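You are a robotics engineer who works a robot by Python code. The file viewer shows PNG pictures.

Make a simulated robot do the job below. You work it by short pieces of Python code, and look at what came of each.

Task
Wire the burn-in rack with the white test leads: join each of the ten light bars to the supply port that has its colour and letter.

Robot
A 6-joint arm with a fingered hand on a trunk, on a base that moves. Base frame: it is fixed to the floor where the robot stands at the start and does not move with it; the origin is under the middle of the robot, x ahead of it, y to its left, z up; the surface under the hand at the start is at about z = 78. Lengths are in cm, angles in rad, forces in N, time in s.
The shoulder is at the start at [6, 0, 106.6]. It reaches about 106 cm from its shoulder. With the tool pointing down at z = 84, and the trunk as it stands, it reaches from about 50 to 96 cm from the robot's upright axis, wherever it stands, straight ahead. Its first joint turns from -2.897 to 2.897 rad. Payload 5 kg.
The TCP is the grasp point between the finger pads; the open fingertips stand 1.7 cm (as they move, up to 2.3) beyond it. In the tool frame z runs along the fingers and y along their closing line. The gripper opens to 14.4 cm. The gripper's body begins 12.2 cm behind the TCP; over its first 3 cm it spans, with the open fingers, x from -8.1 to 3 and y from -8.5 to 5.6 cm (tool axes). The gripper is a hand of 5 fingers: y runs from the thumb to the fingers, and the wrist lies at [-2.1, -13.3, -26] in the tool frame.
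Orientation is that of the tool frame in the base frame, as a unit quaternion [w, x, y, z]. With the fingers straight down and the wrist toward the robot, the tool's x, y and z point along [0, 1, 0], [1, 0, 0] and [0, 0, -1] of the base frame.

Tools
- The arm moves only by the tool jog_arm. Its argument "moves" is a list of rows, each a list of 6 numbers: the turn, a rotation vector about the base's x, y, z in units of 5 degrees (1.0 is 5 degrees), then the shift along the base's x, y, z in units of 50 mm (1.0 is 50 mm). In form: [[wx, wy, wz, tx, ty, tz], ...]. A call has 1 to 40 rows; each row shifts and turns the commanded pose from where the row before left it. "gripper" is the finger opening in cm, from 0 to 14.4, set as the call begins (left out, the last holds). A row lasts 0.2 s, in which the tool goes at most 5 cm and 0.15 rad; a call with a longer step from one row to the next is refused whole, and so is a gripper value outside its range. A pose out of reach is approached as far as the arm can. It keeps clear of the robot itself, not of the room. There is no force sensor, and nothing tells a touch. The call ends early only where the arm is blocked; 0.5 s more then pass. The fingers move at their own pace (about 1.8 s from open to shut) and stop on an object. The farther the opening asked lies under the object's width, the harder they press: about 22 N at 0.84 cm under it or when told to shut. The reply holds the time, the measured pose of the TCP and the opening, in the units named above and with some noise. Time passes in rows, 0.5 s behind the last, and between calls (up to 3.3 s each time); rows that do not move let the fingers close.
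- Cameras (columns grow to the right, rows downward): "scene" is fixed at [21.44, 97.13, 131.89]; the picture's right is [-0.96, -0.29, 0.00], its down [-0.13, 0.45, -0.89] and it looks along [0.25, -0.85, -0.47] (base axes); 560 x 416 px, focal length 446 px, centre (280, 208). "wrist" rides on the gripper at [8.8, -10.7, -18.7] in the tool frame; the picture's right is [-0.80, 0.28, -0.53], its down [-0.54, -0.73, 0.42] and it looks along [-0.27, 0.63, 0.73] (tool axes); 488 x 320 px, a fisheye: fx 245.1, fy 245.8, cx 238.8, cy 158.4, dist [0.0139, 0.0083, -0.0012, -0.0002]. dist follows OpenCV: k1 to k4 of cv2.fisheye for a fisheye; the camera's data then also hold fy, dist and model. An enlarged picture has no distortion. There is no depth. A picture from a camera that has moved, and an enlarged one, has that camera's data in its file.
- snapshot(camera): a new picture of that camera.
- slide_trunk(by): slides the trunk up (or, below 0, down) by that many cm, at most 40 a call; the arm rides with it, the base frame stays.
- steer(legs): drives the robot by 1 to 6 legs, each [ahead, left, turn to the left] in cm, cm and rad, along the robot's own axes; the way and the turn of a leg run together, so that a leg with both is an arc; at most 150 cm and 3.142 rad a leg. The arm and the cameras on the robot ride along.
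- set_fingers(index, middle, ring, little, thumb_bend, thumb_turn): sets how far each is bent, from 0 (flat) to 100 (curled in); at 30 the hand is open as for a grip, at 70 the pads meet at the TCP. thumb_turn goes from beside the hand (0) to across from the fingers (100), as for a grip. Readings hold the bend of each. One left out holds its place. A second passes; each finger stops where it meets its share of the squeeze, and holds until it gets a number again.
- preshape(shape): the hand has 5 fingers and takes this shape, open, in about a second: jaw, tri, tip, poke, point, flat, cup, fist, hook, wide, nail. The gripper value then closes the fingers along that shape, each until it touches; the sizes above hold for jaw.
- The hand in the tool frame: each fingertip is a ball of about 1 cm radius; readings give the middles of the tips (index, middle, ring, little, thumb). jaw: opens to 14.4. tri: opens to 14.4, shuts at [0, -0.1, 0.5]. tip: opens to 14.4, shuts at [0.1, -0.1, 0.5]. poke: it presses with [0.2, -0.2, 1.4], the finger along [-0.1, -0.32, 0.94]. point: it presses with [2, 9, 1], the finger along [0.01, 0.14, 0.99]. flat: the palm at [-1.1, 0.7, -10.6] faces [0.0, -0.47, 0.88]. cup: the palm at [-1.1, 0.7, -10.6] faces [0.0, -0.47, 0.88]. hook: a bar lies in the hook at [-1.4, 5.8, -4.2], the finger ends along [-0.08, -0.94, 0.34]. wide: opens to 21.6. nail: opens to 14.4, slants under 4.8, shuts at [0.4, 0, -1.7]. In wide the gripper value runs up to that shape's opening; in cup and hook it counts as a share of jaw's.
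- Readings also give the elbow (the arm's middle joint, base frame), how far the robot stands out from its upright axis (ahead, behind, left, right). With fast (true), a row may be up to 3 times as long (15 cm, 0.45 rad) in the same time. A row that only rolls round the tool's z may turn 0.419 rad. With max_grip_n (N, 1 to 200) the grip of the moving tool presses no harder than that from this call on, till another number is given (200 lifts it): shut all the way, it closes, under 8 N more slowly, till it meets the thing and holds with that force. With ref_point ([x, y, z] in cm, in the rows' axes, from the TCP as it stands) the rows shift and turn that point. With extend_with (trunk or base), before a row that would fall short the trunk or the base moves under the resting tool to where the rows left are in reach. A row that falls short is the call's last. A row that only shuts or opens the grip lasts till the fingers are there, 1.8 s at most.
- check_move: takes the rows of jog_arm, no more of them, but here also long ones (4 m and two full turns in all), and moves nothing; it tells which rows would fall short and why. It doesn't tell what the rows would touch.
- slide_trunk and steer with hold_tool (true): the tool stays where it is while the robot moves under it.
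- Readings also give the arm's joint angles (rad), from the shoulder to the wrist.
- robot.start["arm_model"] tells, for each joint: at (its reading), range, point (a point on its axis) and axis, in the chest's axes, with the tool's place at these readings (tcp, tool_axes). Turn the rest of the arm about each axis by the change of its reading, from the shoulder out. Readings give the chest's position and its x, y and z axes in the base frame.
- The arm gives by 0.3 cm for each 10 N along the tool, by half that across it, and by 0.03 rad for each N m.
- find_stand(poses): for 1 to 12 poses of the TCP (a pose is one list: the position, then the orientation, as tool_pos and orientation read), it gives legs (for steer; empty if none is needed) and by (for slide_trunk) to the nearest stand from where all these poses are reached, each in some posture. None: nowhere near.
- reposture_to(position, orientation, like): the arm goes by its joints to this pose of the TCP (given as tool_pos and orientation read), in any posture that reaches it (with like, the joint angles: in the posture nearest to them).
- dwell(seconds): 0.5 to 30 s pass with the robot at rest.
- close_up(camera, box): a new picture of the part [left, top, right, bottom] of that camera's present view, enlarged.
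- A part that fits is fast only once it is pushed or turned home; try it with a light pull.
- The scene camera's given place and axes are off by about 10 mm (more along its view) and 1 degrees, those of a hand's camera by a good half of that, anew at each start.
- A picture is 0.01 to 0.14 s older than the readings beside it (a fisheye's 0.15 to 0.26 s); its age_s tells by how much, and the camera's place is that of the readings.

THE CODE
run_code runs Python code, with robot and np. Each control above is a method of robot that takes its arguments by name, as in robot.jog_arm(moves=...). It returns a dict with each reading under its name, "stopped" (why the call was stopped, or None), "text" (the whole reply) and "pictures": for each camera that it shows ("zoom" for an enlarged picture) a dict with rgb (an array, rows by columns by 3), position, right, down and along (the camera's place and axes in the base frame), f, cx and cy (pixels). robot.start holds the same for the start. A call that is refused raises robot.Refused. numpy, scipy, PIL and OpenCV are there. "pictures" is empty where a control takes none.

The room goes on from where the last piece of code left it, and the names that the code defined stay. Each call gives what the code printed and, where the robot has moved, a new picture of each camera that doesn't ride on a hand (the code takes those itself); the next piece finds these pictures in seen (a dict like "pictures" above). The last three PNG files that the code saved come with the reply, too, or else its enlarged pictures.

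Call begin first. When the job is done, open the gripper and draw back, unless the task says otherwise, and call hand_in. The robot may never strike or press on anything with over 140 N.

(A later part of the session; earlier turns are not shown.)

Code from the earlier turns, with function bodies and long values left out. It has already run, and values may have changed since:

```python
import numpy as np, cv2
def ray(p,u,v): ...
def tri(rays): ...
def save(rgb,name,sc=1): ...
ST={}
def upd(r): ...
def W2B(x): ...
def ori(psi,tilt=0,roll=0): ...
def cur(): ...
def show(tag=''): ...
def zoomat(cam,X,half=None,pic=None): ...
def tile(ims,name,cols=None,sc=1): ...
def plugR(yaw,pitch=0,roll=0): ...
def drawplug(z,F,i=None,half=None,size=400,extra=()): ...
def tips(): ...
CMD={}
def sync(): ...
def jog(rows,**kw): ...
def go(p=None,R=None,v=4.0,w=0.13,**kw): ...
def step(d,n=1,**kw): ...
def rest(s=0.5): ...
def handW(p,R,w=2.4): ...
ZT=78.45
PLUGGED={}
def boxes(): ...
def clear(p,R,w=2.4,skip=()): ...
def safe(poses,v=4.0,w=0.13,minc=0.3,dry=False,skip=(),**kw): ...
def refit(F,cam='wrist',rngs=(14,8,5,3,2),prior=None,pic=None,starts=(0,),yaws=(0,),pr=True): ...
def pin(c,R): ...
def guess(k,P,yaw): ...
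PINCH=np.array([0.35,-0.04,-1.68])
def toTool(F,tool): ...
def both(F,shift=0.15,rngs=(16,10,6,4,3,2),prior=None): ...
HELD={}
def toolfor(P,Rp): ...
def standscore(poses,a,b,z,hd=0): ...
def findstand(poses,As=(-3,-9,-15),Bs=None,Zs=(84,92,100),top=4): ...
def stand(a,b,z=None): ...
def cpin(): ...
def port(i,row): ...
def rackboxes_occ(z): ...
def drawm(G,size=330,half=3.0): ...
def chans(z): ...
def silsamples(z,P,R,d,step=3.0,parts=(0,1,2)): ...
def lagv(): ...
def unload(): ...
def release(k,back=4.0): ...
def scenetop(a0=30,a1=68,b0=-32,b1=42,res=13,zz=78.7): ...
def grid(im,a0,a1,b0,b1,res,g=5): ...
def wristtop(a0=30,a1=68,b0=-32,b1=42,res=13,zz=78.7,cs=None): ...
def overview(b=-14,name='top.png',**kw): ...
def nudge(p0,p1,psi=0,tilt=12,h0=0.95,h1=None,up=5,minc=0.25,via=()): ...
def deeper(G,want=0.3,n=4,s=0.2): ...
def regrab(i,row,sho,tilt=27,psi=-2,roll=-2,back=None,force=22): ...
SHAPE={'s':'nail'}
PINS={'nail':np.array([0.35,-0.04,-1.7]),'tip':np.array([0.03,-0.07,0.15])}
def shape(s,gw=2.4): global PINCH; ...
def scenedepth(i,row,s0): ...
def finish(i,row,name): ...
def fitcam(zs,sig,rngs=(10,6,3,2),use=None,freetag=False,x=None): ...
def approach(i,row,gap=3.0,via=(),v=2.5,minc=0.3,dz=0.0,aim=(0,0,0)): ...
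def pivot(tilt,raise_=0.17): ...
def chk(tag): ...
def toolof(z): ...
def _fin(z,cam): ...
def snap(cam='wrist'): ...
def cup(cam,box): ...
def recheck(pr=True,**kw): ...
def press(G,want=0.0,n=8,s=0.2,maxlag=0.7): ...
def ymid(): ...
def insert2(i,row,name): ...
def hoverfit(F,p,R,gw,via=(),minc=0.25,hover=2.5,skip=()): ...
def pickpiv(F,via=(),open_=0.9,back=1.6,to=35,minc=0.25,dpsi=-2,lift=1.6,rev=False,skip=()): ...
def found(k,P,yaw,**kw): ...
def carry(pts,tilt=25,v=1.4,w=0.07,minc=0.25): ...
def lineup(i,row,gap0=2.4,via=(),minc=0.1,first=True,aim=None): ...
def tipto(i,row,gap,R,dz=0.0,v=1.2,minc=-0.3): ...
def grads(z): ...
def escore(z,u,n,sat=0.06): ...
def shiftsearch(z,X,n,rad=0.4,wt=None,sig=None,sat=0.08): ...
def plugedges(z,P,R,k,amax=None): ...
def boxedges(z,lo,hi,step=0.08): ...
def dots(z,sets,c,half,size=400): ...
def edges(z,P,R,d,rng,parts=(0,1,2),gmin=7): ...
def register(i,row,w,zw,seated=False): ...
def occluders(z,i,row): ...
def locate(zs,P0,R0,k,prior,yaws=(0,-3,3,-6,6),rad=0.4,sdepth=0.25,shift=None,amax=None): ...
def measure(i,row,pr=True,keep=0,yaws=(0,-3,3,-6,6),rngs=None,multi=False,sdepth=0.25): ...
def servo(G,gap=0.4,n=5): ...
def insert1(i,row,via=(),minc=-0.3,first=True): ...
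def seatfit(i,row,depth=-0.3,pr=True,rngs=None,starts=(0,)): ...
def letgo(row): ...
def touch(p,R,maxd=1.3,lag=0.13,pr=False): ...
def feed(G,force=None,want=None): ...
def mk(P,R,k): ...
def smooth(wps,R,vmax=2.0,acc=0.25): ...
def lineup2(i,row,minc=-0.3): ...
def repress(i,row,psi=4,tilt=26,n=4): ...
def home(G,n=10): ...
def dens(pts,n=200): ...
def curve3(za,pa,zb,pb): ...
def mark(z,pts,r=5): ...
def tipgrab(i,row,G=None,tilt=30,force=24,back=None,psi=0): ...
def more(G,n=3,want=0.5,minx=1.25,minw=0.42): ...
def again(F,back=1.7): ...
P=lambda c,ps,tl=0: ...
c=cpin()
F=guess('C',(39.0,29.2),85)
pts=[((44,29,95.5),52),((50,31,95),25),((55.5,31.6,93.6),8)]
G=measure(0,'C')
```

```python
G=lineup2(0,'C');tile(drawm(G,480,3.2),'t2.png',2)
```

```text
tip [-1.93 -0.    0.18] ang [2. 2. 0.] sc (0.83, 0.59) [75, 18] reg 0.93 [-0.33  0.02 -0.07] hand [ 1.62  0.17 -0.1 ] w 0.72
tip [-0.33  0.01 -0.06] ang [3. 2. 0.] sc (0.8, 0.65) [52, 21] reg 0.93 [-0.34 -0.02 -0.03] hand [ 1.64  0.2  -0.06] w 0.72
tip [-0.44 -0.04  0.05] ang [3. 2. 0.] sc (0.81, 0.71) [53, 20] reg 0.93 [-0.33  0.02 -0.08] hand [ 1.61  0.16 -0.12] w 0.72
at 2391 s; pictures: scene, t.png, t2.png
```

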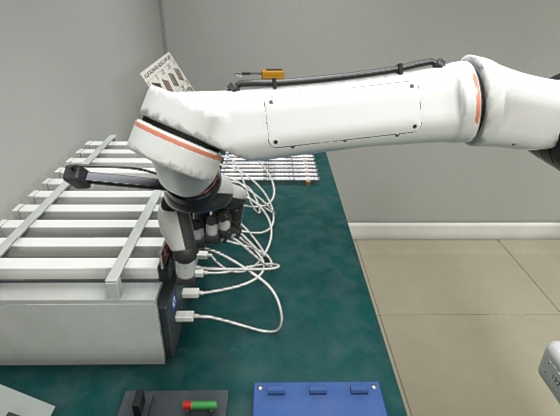

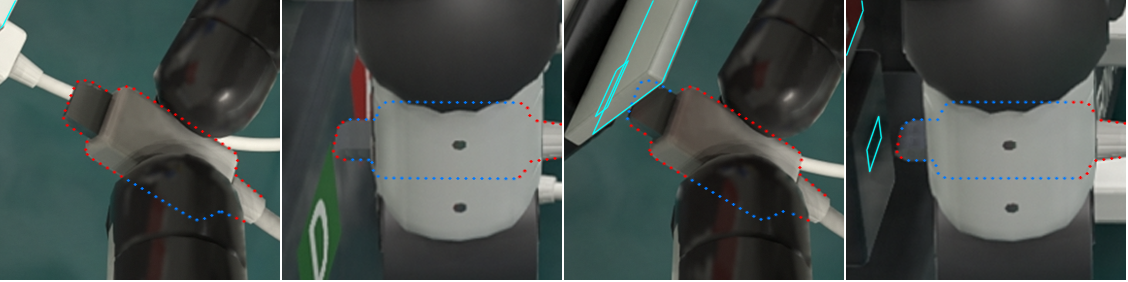

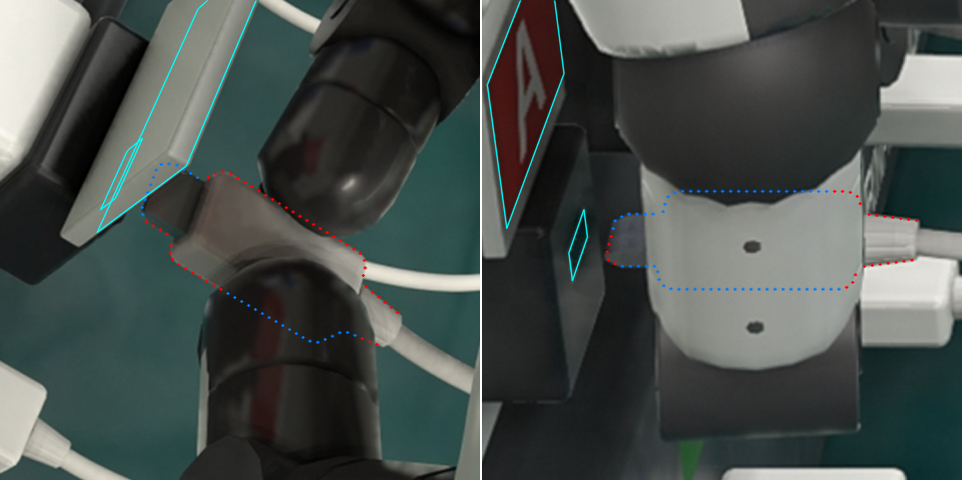

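```python
G=feed(G,force=23);ims=drawm(G,300,2.6)
if G['tip'][0]>0.2: G=more(G,minx=1.15);ims+=drawm(G,300,2.6)
tile(ims,'t.png',4)
```

```text
feed (-0.18 tip[ 0.25 -0.09 -0.51] [-0.  3.  0.] 1.47 (0.56, 0.3)) (-0.19 tip[ 0.01 -0.03 -0.34] [-0.  3.  0.] 0.90 (0.49, 0.24)) w 0.29
at 2396 s; pictures: scene, t.png
```

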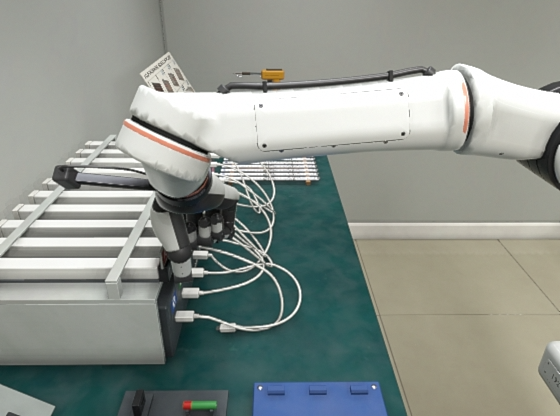

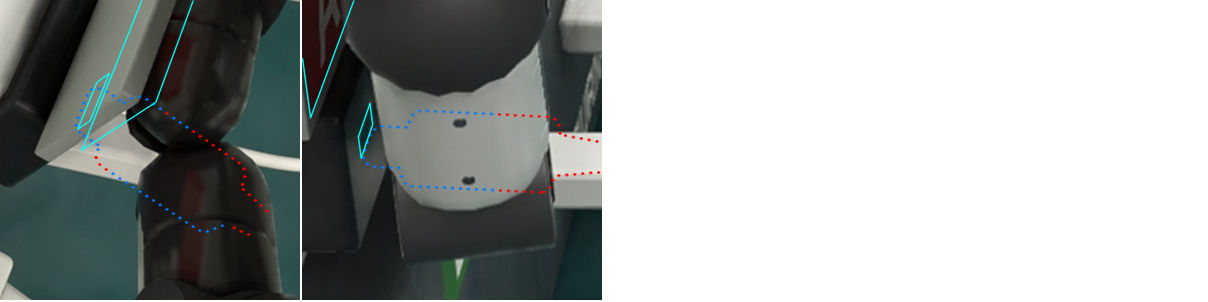

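```python
HELD.clear();unload();step([-1.5,0,0.5],2,gripper=2.2);safe([P((52,31,98),5,5)],v=2);rest()
z1=zoomat('wrist',[55,29,80],half=55);z2=zoomat('scene',[55,29,80]);tile([z1['rgb'][:416,:488],z2['rgb'][:416,:488]],'t.png',2)
save(scenetop(30,66,-10,42,res=14),'top.png')
```

```text
at 2402 s; pictures: scene, t.png, top.png
```

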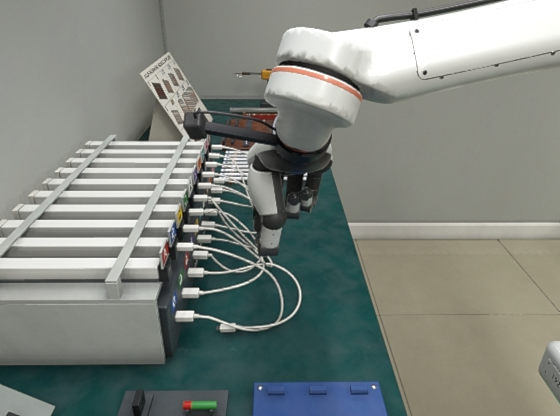

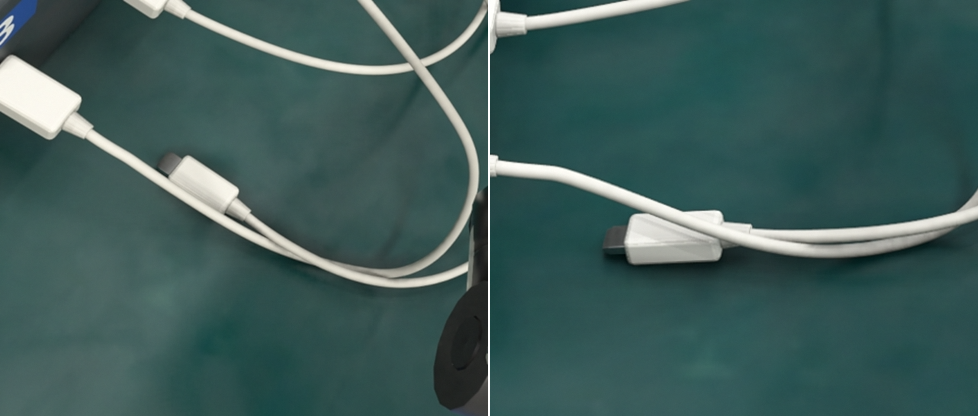

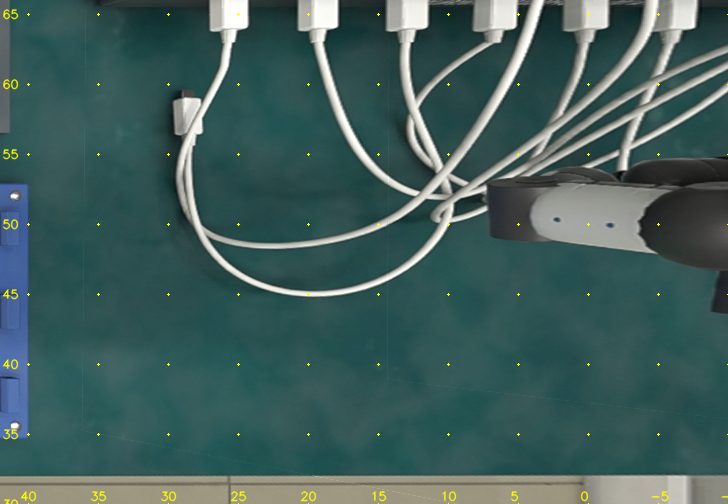

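```python
safe([P((44,14,99),0,12)],v=3);shape('tip',1.7);safe([P((40,22,92),10,8)],v=3);rest()
s1=zoomat('scene',[49,25,82]);z=zoomat('wrist',[49,25,81],half=62);save(s1['rgb'],'s.png');save(z['rgb'],'w.png')
```

```text
at 2409 s; pictures: scene, s.png, w.png
```

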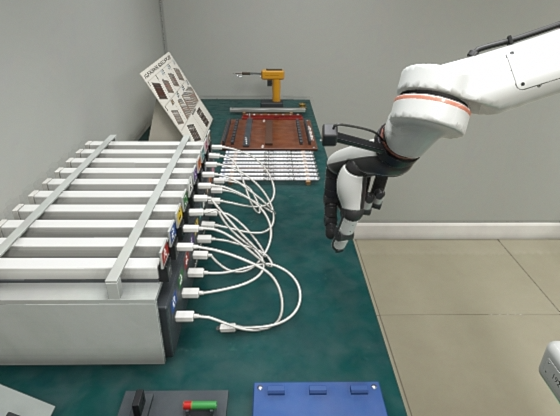

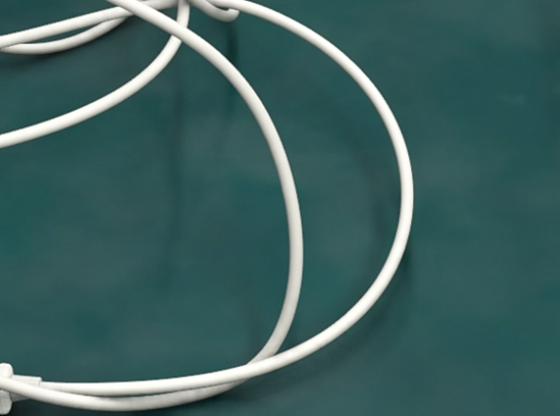

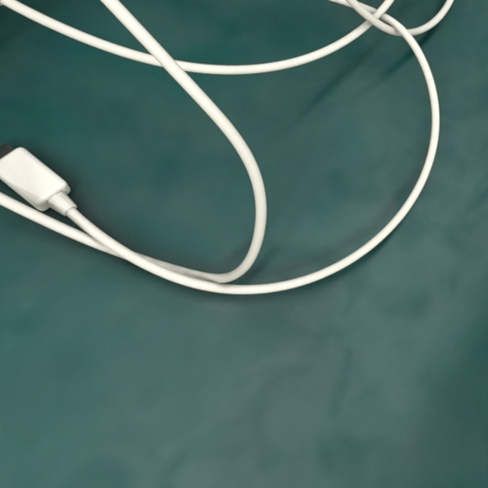

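```python
print('L8');curve3(s1,[(150,385),(210,378),(260,367),(320,338),(370,295),(400,240),(406,190),(390,125),(350,65),(290,22)],z,[(100,235),(140,261),(190,282),(240,290),(290,284),(340,264),(390,226),(422,178),(436,125),(425,65),(400,27)])
print('B');curve3(s1,[(160,400),(215,388),(255,362),(285,320),(296,260),(292,195),(275,135),(240,82),(185,36)],z,[(150,262),(190,273),(222,278),(248,262),(261,220),(255,175),(230,130),(190,85),(150,43)])
```

```text
L8
[150. 385.] [array([52.6, 29.2, 79.4]), array([53.8, -2.3, 50.5])]
[194. 380.] [array([51.4, 29. , 79.5]), array([51.9,  0.2, 53.1])]
[237. 373.] [array([50.2, 28.8, 79.4]), array([50.1,  3.3, 56.3])]
[279. 360.] [array([49.1, 28.3, 79.5]), array([48.6,  6.8, 60.1])]
[318. 340.] [array([48. , 27.6, 79.6]), array([47.3, 10.7, 64.6])]
[353. 313.] [array([47. , 26.6, 79.6]), array([46.3, 14.8, 69.3])]
[381. 280.] [array([46.1, 25. , 79.4]), array([45.6, 18.9, 74.3])]
[400. 240.] [array([45.4, 22.9, 79.2])]
[406. 196.] [array([45.3, 23.5, 81.3])]
[400. 153.] [array([45.8, 26.9, 85.5]), array([45.4, 21.1, 80.9])]
[384. 112.] [array([46.4, 28.8, 88.2]), array([45.8, 19.5, 81.3])]
[359.  75.] [array([47.1, 30. , 90.3]), array([46.5, 18.2, 81.6])]
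[328.  45.] [array([48. , 30.7, 91.7]), array([47.4, 17.1, 82. ])]
[290.  22.] [array([48.9, 31. , 92.7]), array([48.5, 16.3, 82.2])]
B
[160. 400.] [array([52.6, 22.3, 72.5])]
[197. 395.] [array([51.3, 28.5, 78.4]), array([51.4, 23.4, 73.7])]
[231. 380.] [array([50.4, 28.3, 78.8]), array([50.4, 24.6, 75.4])]
[260. 357.] [array([49.6, 28.2, 79.4]), array([49.5, 26. , 77.5])]
[282. 327.] [array([49. , 27.5, 79.9])]
[293. 292.] []
[296. 255.] [array([48.6, 28.5, 83.3]), array([48.6, 27.6, 82.6])]
[295. 218.] [array([48.7, 29.2, 85.1]), array([48.6, 27.2, 83.5])]
[290. 182.] [array([48.8, 29.6, 86.6]), array([48.8, 26.9, 84.5])]
[280. 146.] [array([49.1, 30. , 88.1]), array([49. , 26.6, 85.5])]
[263. 113.] [array([49.5, 26.3, 86.3])]
[241.  84.] [array([50.1, 26. , 87.1])]
[215.  58.] [array([50.8, 25.9, 87.9])]
[185.  36.] [array([51.6, 25.8, 88.6])]
at 2409 s; pictures: none, as the robot has not moved
```

```python
stand(-14.7,40,84)
c=np.array([46.2,25.2,79.65]);R=ori(62,3);print(clear(pin(c,R),R,1.6),safe([(pin(c+[0,0,6],R),R),(pin(c,R),R)],dry=True))
safe([(pin(c+[-2,0,8],R),R),(pin(c+[0,0,2.3],R),R)],gripper=1.6,v=2.5);rest();go(pin(c,R),R,v=0.5);rest();print(lagv())
jog([[0]*6]*2,gripper=0,max_grip_n=6);rest();print(ST['r']['grip_width'])
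step([-0.5,-0.5,3.5],6);rest()
z=zoomat('wrist',cpin()+[3,2,-2],half=55);s=zoomat('scene',cpin()+[4,2,-2]);tile([z['rgb'][:416,:488],s['rgb'][:416,:488]],'t.png',2)
```

```text
chest [-14.8  39.9  84.5]
 t 2411.1 p [40.   21.83 92.23] ang [10.1  8.6 -0.1] w 1.56 J [ 0.14 -0.12  1.84 -1.01  1.34  1.11] stop None
(2.69, 'table') ((2.69, 'table'), 0.57, np.float64(0.57))
[ 0.069 -0.096 -0.058]
0.04
at 2421 s; pictures: scene, t.png
```

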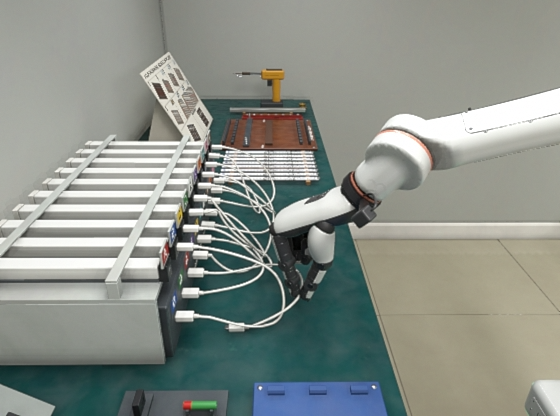

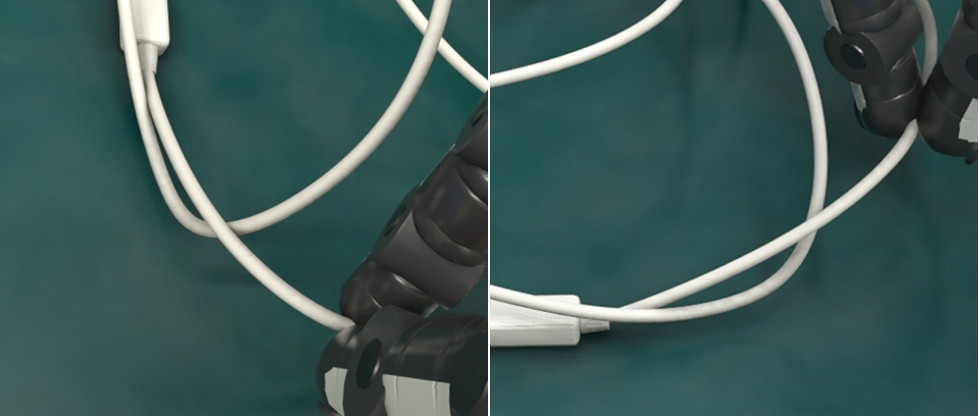

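```python
safe([P((44.5,27.5,88),70,3),P((42.8,26.5,92.5),80,3),P((41.3,25,93.5),85,3)],v=0.7,w=0.05);rest(1.5)
z=zoomat('wrist',cpin()+[2,3,-10],half=60);s=zoomat('scene',cpin()+[3,3,-8]);tile([z['rgb'][:416,:488],s['rgb'][:416,:488]],'t.png',2)
```

```text
at 2427 s; pictures: scene, t.png
```

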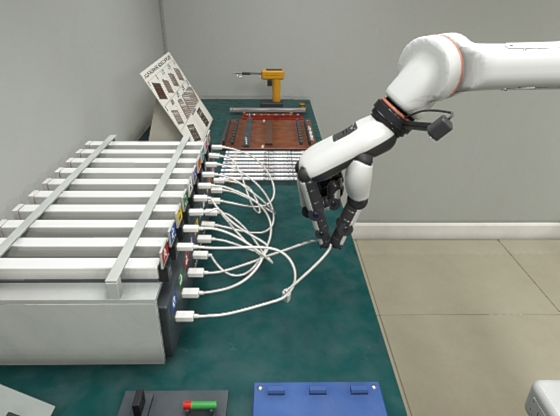

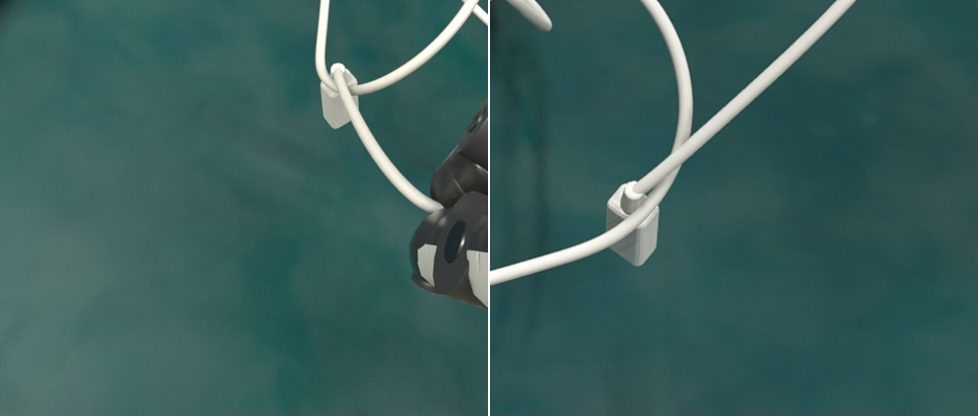

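```python
safe([P((46,25.5,94),82,3),P((51.5,25.5,94),80,3)],v=0.7,w=0.05);rest(1.5)
z=zoomat('wrist',[52,29,82],half=55);s=zoomat('scene',[52,29,83]);tile([z['rgb'][:416,:488],s['rgb'][:416,:488]],'t.png',2)
```

```text
at 2432 s; pictures: scene, t.png
```

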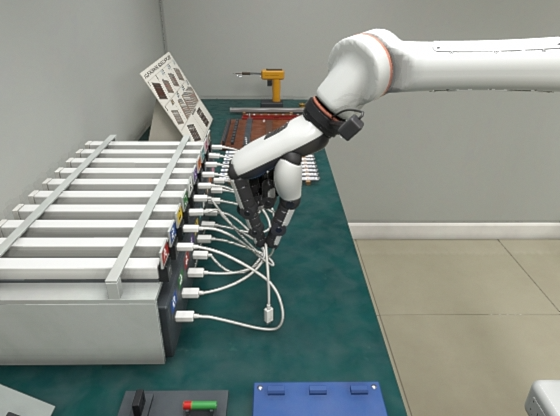

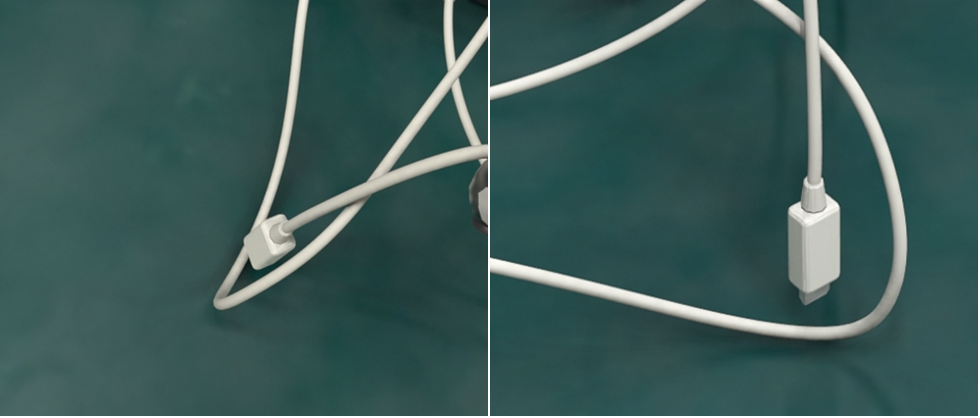

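```python
safe([P((51,26.5,95),80,3),P((50,30,95),82,3),P((45,29.5,94.5),85,3),P((41,27.5,94),88,3)],v=0.6,w=0.05);rest(1.5)
w=snap('wrist');z=zoomat('wrist',[41,31,82],half=40,pic=w);s=zoomat('scene',[42,31,83]);save(z['rgb'],'w.png');save(s['rgb'],'s.png')
```

```text
at 2440 s; pictures: scene, w.png, s.png
```

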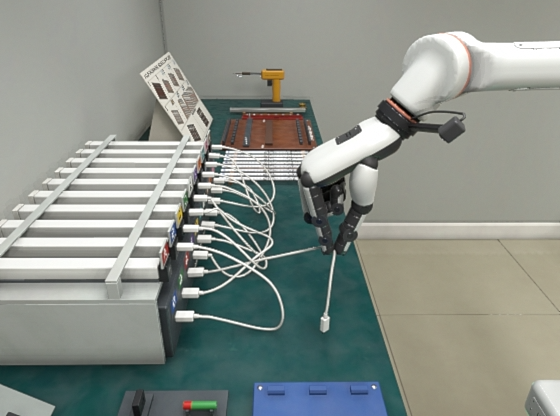

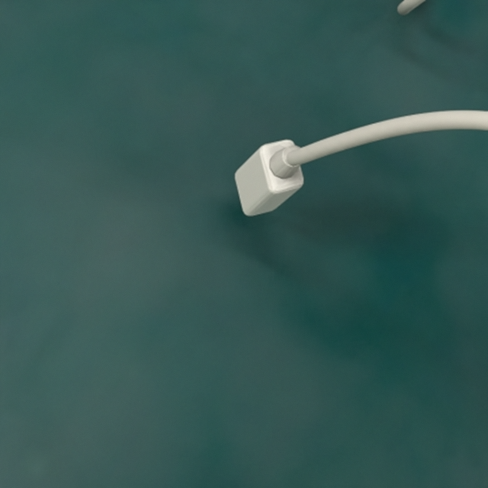

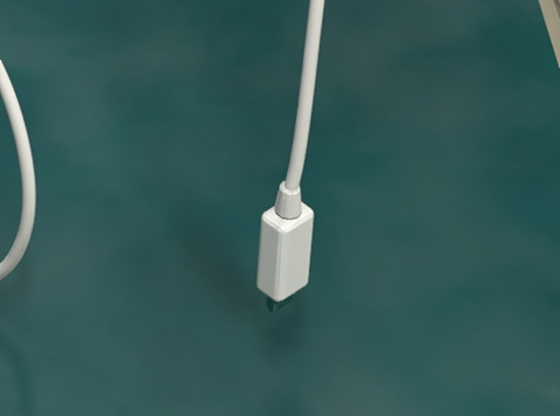

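```python
T=tri([ray(s,290,185),ray(z,290,157)]);print(T)
safe([P((38.8,28.6,94),52,3)],v=0.4,w=0.04);rest(1.5)
z=zoomat('wrist',[41,31,82],half=40);s=zoomat('scene',[42,31,83]);save(z['rgb'],'w.png');save(s['rgb'],'s.png')
```

```text
(array([41.909, 31.488, 84.323]), [0.06089511130831098, 0.06089511130831401])
at 2445 s; pictures: scene, w.png, s.png
```

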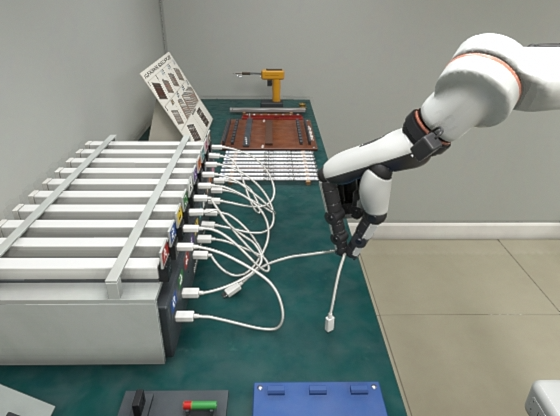

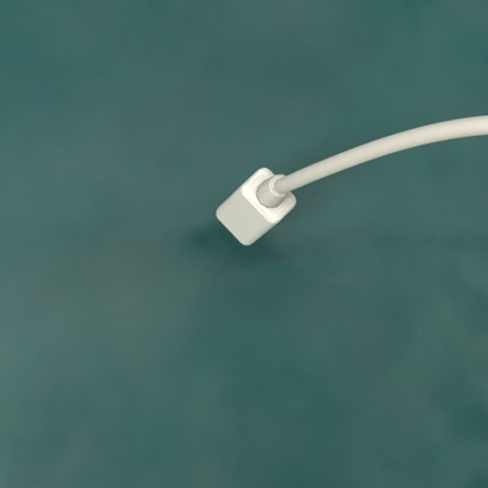

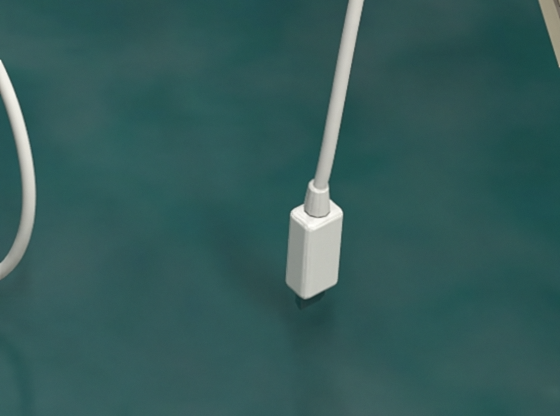

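```python
PLUGGED.pop(('A',2),None)
s1=zoomat('scene',[58,21,83]);s2=zoomat('scene',[60,18,89]);w=snap('wrist');z=zoomat('wrist',[57,21,82],half=55,pic=w)
save(s1['rgb'],'s.png');save(s2['rgb'],'t.png');save(z['rgb'],'w.png')
```

```text
at 2445 s; pictures: s.png, t.png, w.png
```

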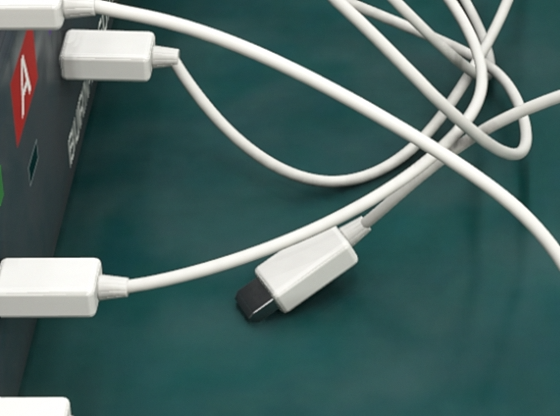

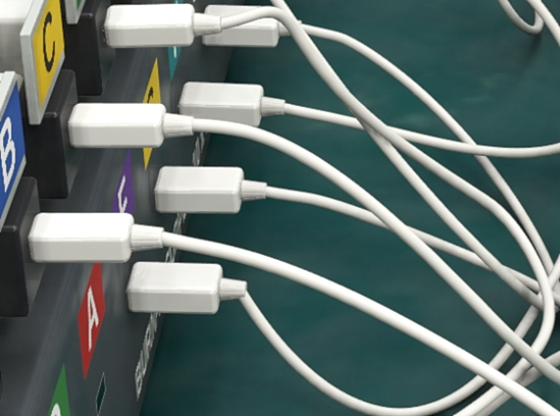

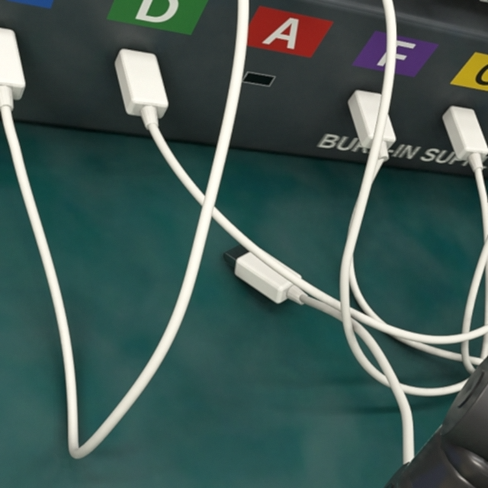

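```python
safe([P((39.3,27.5,92.3),60,3),P((39,24,91.3),75,3),P((38.7,21,89),85,3),P((38.4,18.5,85),92,3),P((38.2,17,81),95,3)],v=0.6,w=0.05);rest()
jog([[0]*6]*2,gripper=1.8);step([0,0,4],3);safe([P((40,14,92),50,5),P((42,12,94),10,8)],v=2.5);rest()
save(scenetop(30,66,-10,42,res=14),'top.png')
s1=zoomat('scene',[51,15,81]);z=zoomat('wrist',[51,15,81],half=62);save(s1['rgb'],'s.png');save(z['rgb'],'w.png')
```

```text
at 2459 s; pictures: scene, top.png, s.png, w.png
```

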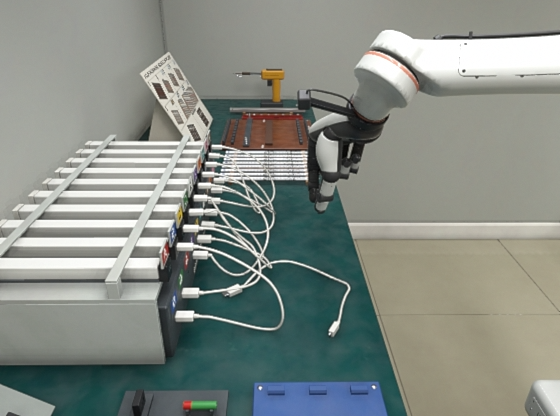

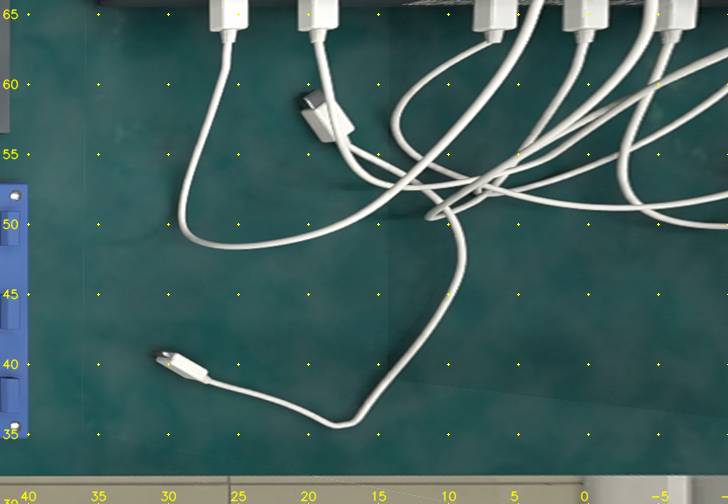

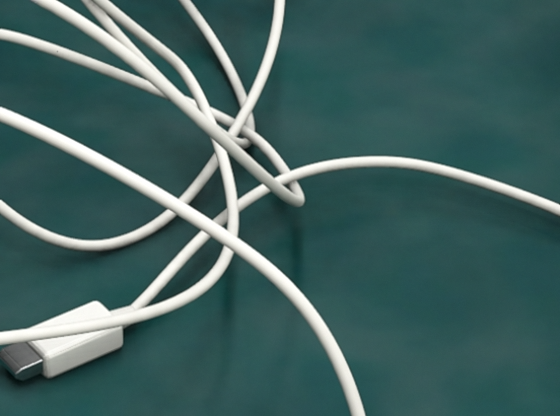

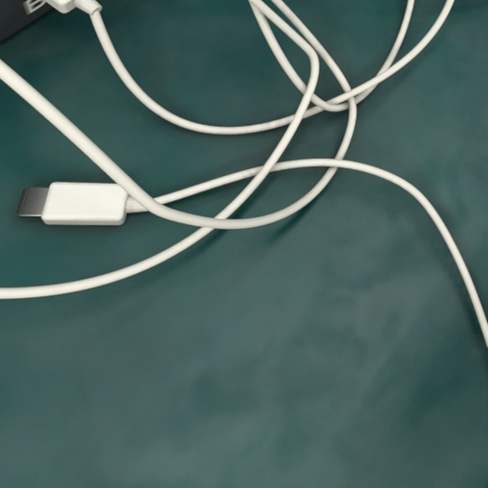

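```python
X=port(2,'A')
def clr2(c,R,w,shp,skip=()):
    global PINCH
    s0,P0=SHAPE['s'],PINCH;SHAPE['s']=shp;PINCH=PINS[shp].copy()
    try:
        C,r=handW(pin(c,R),R,w);out={}
        for k,(lo,hi) in boxes().items():
            if k in skip: continue
            d=np.linalg.norm(np.maximum(0,np.maximum(np.array(lo)-C,C-np.array(hi))),axis=1)-r
            if d.min()<1.2: out[k]=round(float(d.min()),2)
        return out
    finally: SHAPE['s'],PINCH=s0,P0
for shp,dz in(('tip',0.2),('nail',0.25)):
  for tl in(28,34):
    for ps,rl in((0,0),(8,0),(8,4),(8,-4),(14,4),(14,-4)):
        c=X+[0.3,0,0]-plugR(ps)@[0.9+2.0,0,0]+[0,0,dz];print(shp,tl,ps,rl,clr2(c,ori(ps,tl,rl),1.15,shp))
```

```text
tip 28 0 0 {}
tip 28 8 0 {'A3': 0.96, 'C3': 0.68}
tip 28 8 4 {'A3': 0.73, 'C3': 0.76}
tip 28 8 -4 {'A3': 1.19, 'C3': 0.65}
tip 28 14 4 {'A3': 0.51, 'C3': 0.14}
tip 28 14 -4 {'A3': 0.98, 'C3': 0.14}
tip 34 0 0 {}
tip 34 8 0 {'A3': 0.88}
tip 34 8 4 {'A3': 0.66}
tip 34 8 -4 {'A3': 1.11}
tip 34 14 4 {'A3': 0.42, 'C3': 1.07}
tip 34 14 -4 {'A3': 0.89, 'C3': 0.99}
nail 28 0 0 {'A3': 0.28, 'A1': -0.34}
nail 28 8 0 {'A3': -0.02, 'A1': -0.11, 'C3': 0.84}
nail 28 8 4 {'A3': -0.27, 'A1': 0.22, 'C3': 0.9}
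nail 28 8 -4 {'A3': 0.25, 'A1': -0.41, 'C3': 0.74}
nail 28 14 4 {'rack': 1.09, 'A3': -0.44, 'A1': 0.62, 'C3': 0.3}
nail 28 14 -4 {'rack': 1.13, 'A3': 0.12, 'A1': 0.14, 'C3': 0.25}
nail 34 0 0 {'A3': 0.25, 'A1': -0.42}
nail 34 8 0 {'A3': -0.08, 'A1': -0.11}
nail 34 8 4 {'A3': -0.32, 'A1': 0.2}
nail 34 8 -4 {'A3': 0.19, 'A1': -0.38}
nail 34 14 4 {'A3': -0.5, 'A1': 0.64}
nail 34 14 -4 {'A3': 0.06, 'A1': 0.21, 'C3': 1.05}
at 2459 s; pictures: none, as the robot has not moved
```

```python
res=[]
for tl,rl in((0,0),(28,0),(40,0),(28,5),(28,-5)):
    R=ori(0,tl,rl);c=np.array([41,-2,80.6]);safe([(pin(c+[0,0,1],R),R)],gripper=2.0,v=3);go(pin(c,R),R,v=0.5);rest();l0=lagv();log=[]
    for j in range(9):
        step([0,0,-0.15]);rest(0.3);lg=(lagv()-l0)[2];T=np.array(tips());p_,R_=cur()
        log.append((round(float((p_+R_@PINCH)[2]-ZT),2),round(float(lg),2),round(float(T[0,2]-ZT),2),round(float(T[4,2]-ZT),2)))
        if lg>0.3: break
    print(tl,rl,clear(CMD['p'],CMD['R'],2.0),log[-4:]);step([0,0,2])
```

```text
Traceback (most recent call last):
  File "code287", line 5, in <module>
    step([0,0,-0.15]);rest(0.3);lg=(lagv()-l0)[2];T=np.array(tips());p_,R_=cur()
                      ~~~~^^^^^
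Refused: 0.3 is not a number from 0.5 to 30
at 2463 s; pictures: scene
```

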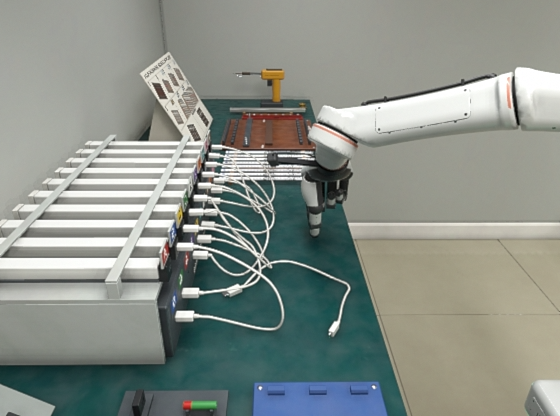

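```python
for tl,rl in((0,0),(28,0),(40,0)):
    R=ori(0,tl,rl);c=np.array([41,-2,80.4]);safe([(pin(c+[0,0,1],R),R)],gripper=2.0,v=3);go(pin(c,R),R,v=0.5);rest();l0=lagv();log=[]
    for j in range(9):
        step([0,0,-0.15]);lg=(lagv()-l0)[2];T=np.array(tips());p_,R_=cur()
        log.append((round(float((p_+R_@PINCH)[2]-ZT),2),round(float(lg),2),round(float(T[0,2]-ZT),2),round(float(T[4,2]-ZT),2)))
        if lg>0.28: break
    print(tl,rl,clear(CMD['p'],CMD['R'],2.0),log[-5:]);print(((np.array(tips())-p_)@R_)[[0,4]].round(2))
    if tl==28: save(zoomat('scene',cpin())['rgb'],'s.png')
    step([0,0,2])
```

```text
0 0 (2.4, 'table') [(1.29, -0.07, 0.79, 1.02), (1.15, -0.06, 0.78, 0.88), (1.12, 0.06, 0.76, 0.84), (1.14, 0.23, 0.72, 0.87), (1.15, 0.39, 0.67, 0.87)]
[[ 0.1   1.9   0.63]
 [-0.04 -2.1   0.43]]
28 0 (2.2, 'table') [(1.53, 0.09, 1.3, 1.25), (1.5, 0.21, 1.27, 1.22), (1.29, 0.15, 1.06, 0.97), (1.24, 0.25, 1.01, 1.12), (1.12, 0.28, 0.89, 0.85)]
[[ 0.1   1.97  0.44]
 [-0.05 -2.15  0.42]]
40 0 (1.25, 'table') [(1.53, 0.1, 1.34, 1.28), (1.35, 0.07, 1.15, 1.11), (1.24, 0.11, 1.05, 0.99), (1.24, 0.26, 1.05, 1.11), (1.24, 0.41, 1.05, 1.11)]
[[ 0.1   1.97  0.44]
 [ 0.08 -2.07  0.38]]
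at 2482 s; pictures: scene, s.png
```

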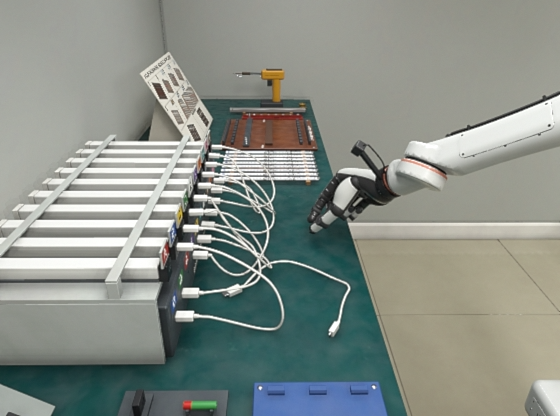

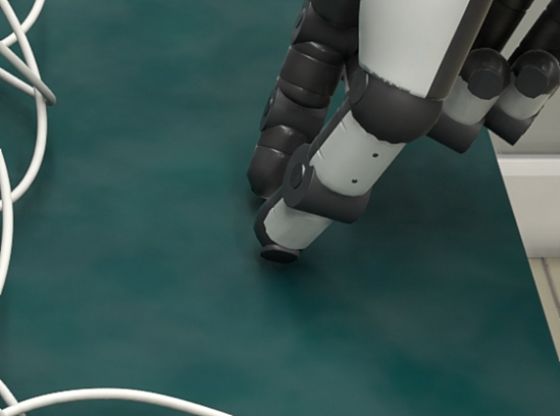

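```python
safe([P((41,2,90),10,15),P((38,24,88),55,5)],v=3);rest()
F=refit(guess('C',(40.6,30.2),62),starts=(-0.5,0,0.5),yaws=(0,-10,10),rngs=(24,14,8,5,3,2));B=both(F)
s=zoomat('scene',F['P']);s['occ']=[];tile([drawplug(F['z'],F,half=4),drawplug(s,B,half=4)],'t.png',2)
```

```text
C wrist [40.77 30.54 78.9 ] [62.7 -0.  -0. ] inl [51] [144] [1.03]
[40.79 30.32 78.7 ] [ 59.5  -1.  -14.9] inl [69, 85] [140, 149] [0.57, 0.61] sh [ 0.12  0.15 -0.2   0.08] hand [ 7.03  3.12 -8.42] [  4.5  -5.6 -14.6]
at 2486 s; pictures: scene, t.png
```

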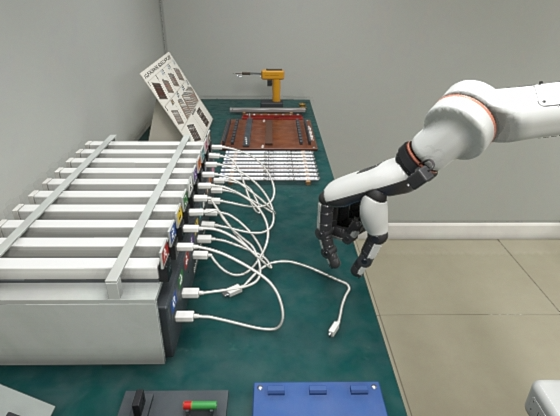

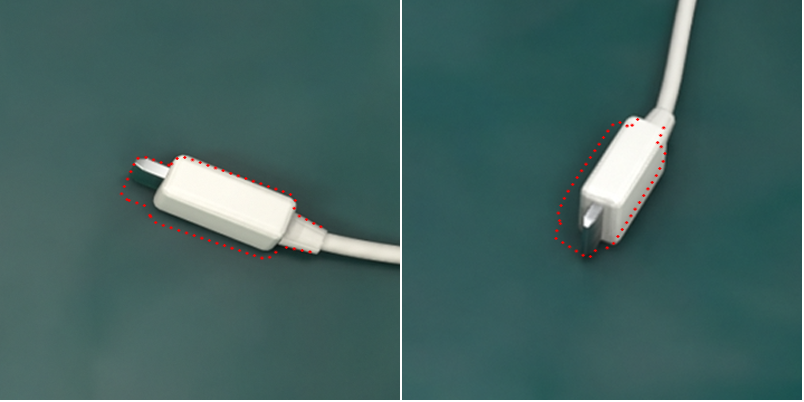

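```python
print('C upper');curve3(s1,[(30,0),(100,42),(170,92),(230,145),(275,185),(297,202)],z,[(0,70),(60,122),(110,170),(150,205),(200,222),(240,224),(290,210),(325,180),(345,145),(352,110)])
print('D');curve3(s1,[(0,338),(70,327),(140,314),(195,292),(225,260),(233,215),(222,160),(200,100),(175,62),(110,5)],z,[(0,292),(60,288),(130,272),(190,241),(235,205),(275,160),(303,108),(314,70),(300,42),(255,5)])
print('A');curve3(s1,[(132,308),(180,260),(230,213),(290,176),(350,162),(420,167),(490,184),(560,209)],z,[(150,203),(200,188),(260,171),(320,162),(370,170),(415,192),(450,240),(480,315)])
FA=found('A',(58.6,19.5),32,yaws=(0,-8,8));print(FA['P'])
```

```text
C upper
[30.  0.] [array([58.1, 19.3, 91.3])]
[52. 13.] [array([57.5, 19.3, 90.9])]
[75. 26.] [array([56.9, 19.3, 90.4])]
[96. 40.] [array([56.2, 19.3, 90. ])]
[118.  54.] [array([55.6, 19.3, 89.5])]
[139.  69.] [array([55. , 19.3, 89. ])]
[160.  84.] [array([54.4, 19.3, 88.5])]
[180. 100.] [array([53.9, 19.3, 87.9])]
[200. 117.] [array([53.3, 19.2, 87.2])]
[219. 135.] [array([52.8, 18.8, 86.4])]
[238. 152.] [array([52.3, 18.3, 85.4])]
[257. 169.] [array([51.7, 17.6, 84.3]), array([51.9,  9.4, 78.7])]
[277. 186.] [array([51.1, 16.4, 82.8]), array([51.2, 11.1, 79.1])]
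[297. 202.] []
D
[  0. 338.] [array([62.2,  0.5, 64.6])]
[ 41. 331.] [array([60.4,  1.2, 65.4])]
[ 82. 325.] [array([58.7,  2.4, 66.6])]
[124. 318.] [array([55.5, 22.6, 82.6]), array([56.9,  4.9, 68.9])]
[164. 307.] [array([54.4, 21.4, 82.1]), array([55.2,  9. , 72.6])]
[201. 288.] [array([53.4, 19.3, 81.2]), array([53.6, 13.5, 76.8])]
[227. 255.] []
[233. 214.] []
[226. 172.] [array([52.6, 20.6, 86.3]), array([52.8, 14.2, 81.8])]
[213. 132.] [array([52.8, 22. , 88.6]), array([53.2, 12.3, 82.1])]
[197.  94.] [array([53.2, 23. , 90.5]), array([53.8, 10.6, 82.5])]
[173.  60.] [array([54.6,  9.9, 83.3])]
[143.  30.] [array([55.5, 10. , 84.6])]
[110.   5.] [array([56.5, 10.5, 85.8])]
A
[132. 308.] [array([55.7, 17.1, 78.7])]
[159. 282.] [array([54.9, 15.9, 78.8])]
[185. 255.] [array([54.1, 14.9, 79.1])]
[211. 229.] [array([53.3, 13.8, 79.4])]
[240. 205.] [array([52.3, 12.8, 79.6])]
[272. 185.] [array([51.3, 12.1, 79.9])]
[306. 170.] [array([50.2, 11.5, 80. ])]
[343. 163.] [array([49., 11., 80.])]
[380. 162.] [array([47.7, 10.7, 79.8])]
[417. 166.] [array([46.5, 10.7, 79.6])]
[454. 174.] [array([45.3, 11. , 79.6])]
[490. 184.] [array([44.1, 11.6, 79.6])]
[525. 196.] [array([43. , 12.3, 79.6])]
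[560. 209.] [array([41.9, 13. , 79.6])]
A scene [58.53 19.72 78.95] [35.1  0.   0. ] inl [147] [185] [0.38]
[58.775 19.724 78.95 ]
at 2486 s; pictures: 6300_zoom.png
```

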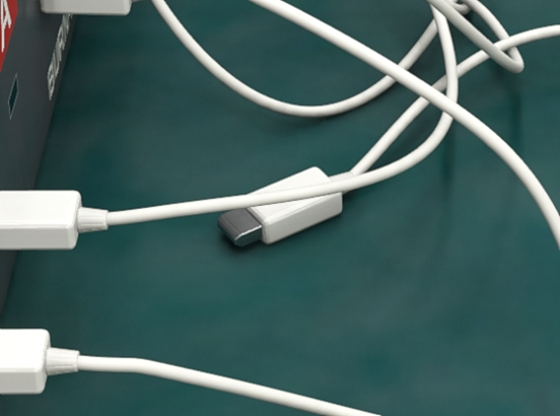

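```python
c0=FA['P']+plugR(35)@[-1.7,0,0];c0[2]=ZT+1.3;R=ori(33,28,-1)
poses=[(pin(c0,R),R),(pin(c0+[0,0,14],R),R),P(port(2,'A')+[-2,0,0.2],0,30)]
findstand(poses,As=(-4,-9,-14),Bs=(0,10,20,30,40),Zs=(80,85,90));print(standscore(poses,-14.8,40,84.5),clear(pin(c0,R),R,2.6))
```

```text
stand -14 0 80 [0.58 0.83 0.97]
  stand -14 0 85 [0.58 0.77 0.88]
  stand -14 0 90 [0.57 0.72 0.81]
  stand -14 10 80 [0.57 0.72 0.79]
(np.float64(0.3587406803271385), 0.731609238295013, np.float64(0.31731084055293024)) (2.31, 'A3')
at 2486 s; pictures: none, as the robot has not moved
```

```python
safe([P((44,20,100),30,20)],v=3);stand(-12,5,83)
R=ori(33,28,-1);top=c0+[0,0.3,14]
print(safe([(pin(top,R),R),(pin(c0+[0,0,2],R),R)],dry=True))
safe([(pin(top+[-5,0,3],R),R),(pin(top,R),R)],v=2,gripper=3.6);rest()
z=zoomat('wrist',c0+[0,0,8],half=75);s=zoomat('scene',c0+[-2,0,10]);save(z['rgb'],'w.png');save(s['rgb'],'s.png')
```

```text
chest [-12.4   5.3  83.1]
 t 2496.1 p [ 44.3   20.17 100.02] ang [30.  19.8  0.1] w 2.06 J [-0.55 -0.13  1.67 -1.15  1.59  1.31] stop None
((2.36, 'A3'), 0.7, np.float64(0.85))
at 2499 s; pictures: scene, w.png, s.png
```

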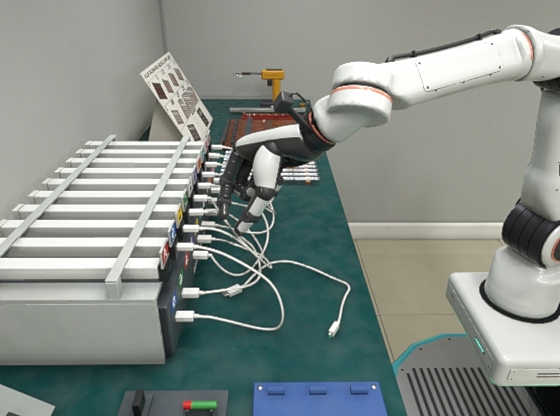

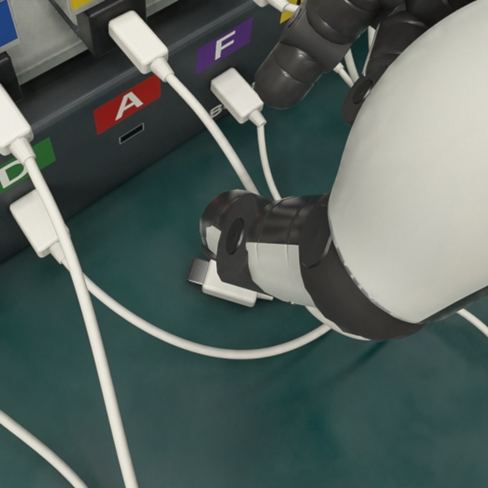

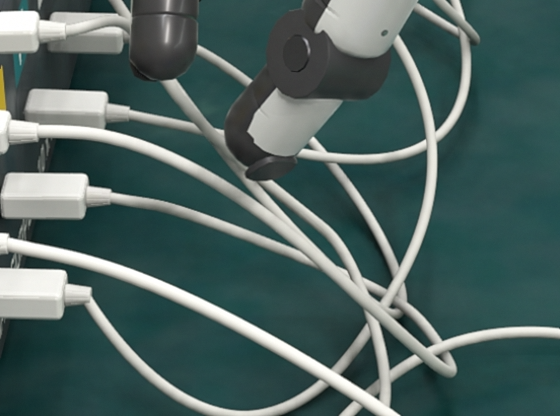

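```python
go(pin(c0+[0,0.3,8],R),R,v=0.7);rest();a=zoomat('scene',c0+[-2,0,7])['rgb']
go(pin(c0+[0,0.1,2.5],R),R,v=0.7,gripper=2.7);rest();b=zoomat('scene',c0+[-2,0,5])['rgb'];tile([a,b],'s.png',2);print(lagv())
F=refit(FA,starts=(-0.5,0,0.5),yaws=(0,-6,6),rngs=(24,14,8,5,3,2));z=zoomat('wrist',c0+[0,0,2],half=60);tile([drawplug(F['z'],F,half=4,size=488),z['rgb']],'w.png',2)
```

```text
[ 0.028 -0.12  -0.15 ]
A wrist [58.66 19.59 78.95] [35.2 -0.  -0. ] inl [92] [198] [0.23]
at 2504 s; pictures: scene, s.png, w.png
```

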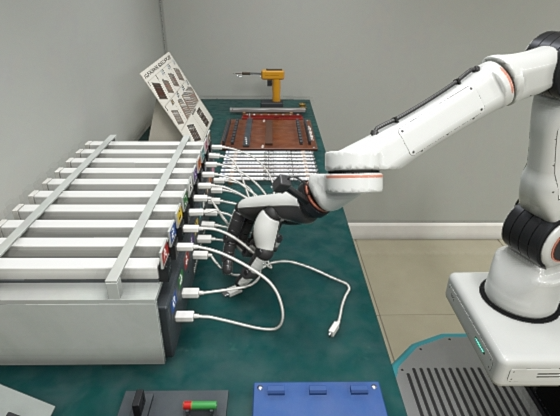

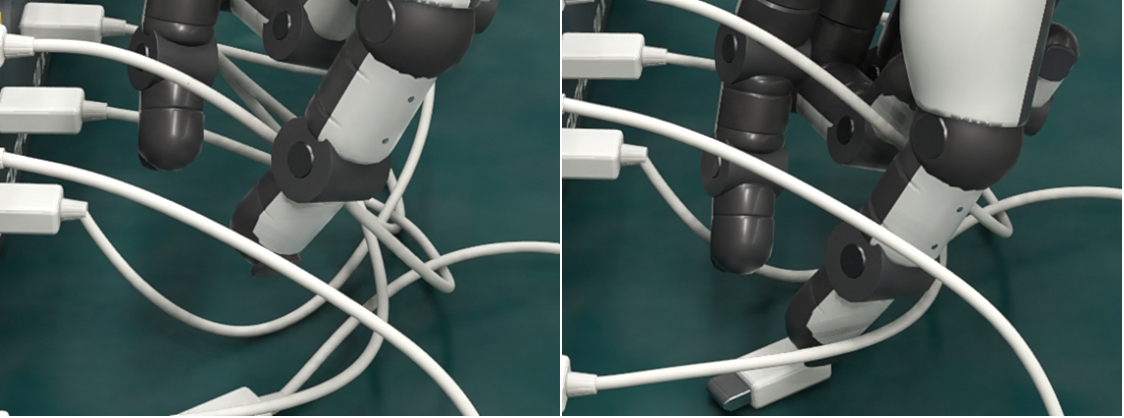

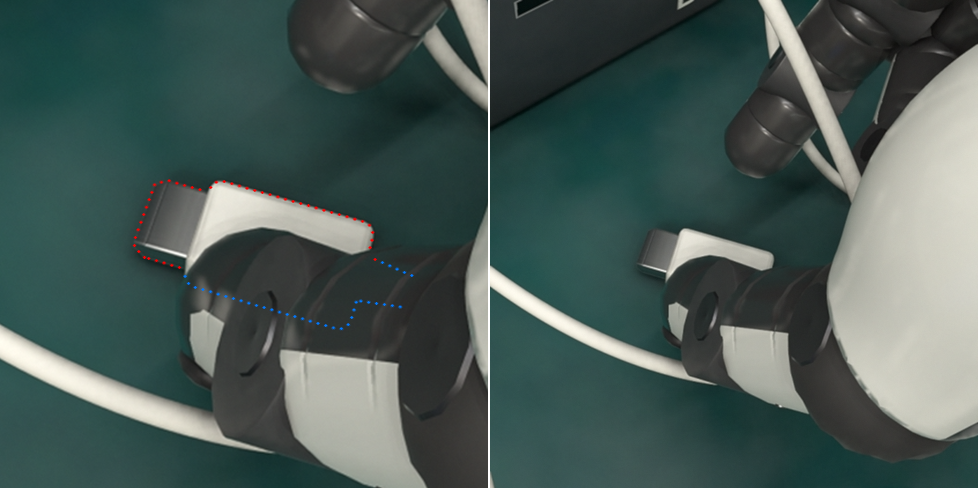

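```python
c=F['P']+plugR(35.2)@[-1.7,0.05,0];c[2]=ZT+1.65;R=ori(33.5,28,-1)
go(pin(c,R),R,v=0.5);rest();l0=lagv();log=[]
for j in range(7):
    step([0,0,-0.15]);lg=(lagv()-l0)[2];T=np.array(tips());p_,R_=cur()
    log.append((round(float((p_+R_@PINCH)[2]-ZT),2),round(float(lg),2),round(float(T[0,2]-ZT),2),round(float(T[4,2]-ZT),2)))
    if lg>0.22: break
print(log)
jog([[0]*6]*3,gripper=0,max_grip_n=5);rest();print('w',ST['r']['grip_width'])
R0=R.T@plugR(35.2);HELD.update(H=toTool(F,cur()),R0=R0,kind='A')
step([0,0,0.6],4);rest();print('w',ST['r']['grip_width'])
z=zoomat('wrist',cpin(),half=36);s=zoomat('scene',cpin());tile([z['rgb'][:416,:488],s['rgb'][:416,:488]],'t.png',2)
```

```text
[(1.43, 0.06, 1.02, 1.05), (1.25, 0.03, 0.84, 0.87), (1.23, 0.16, 0.82, 0.86), (1.4, 0.48, 0.99, 1.14)]
w 0.74
w 0.66
at 2512 s; pictures: scene, t.png
```

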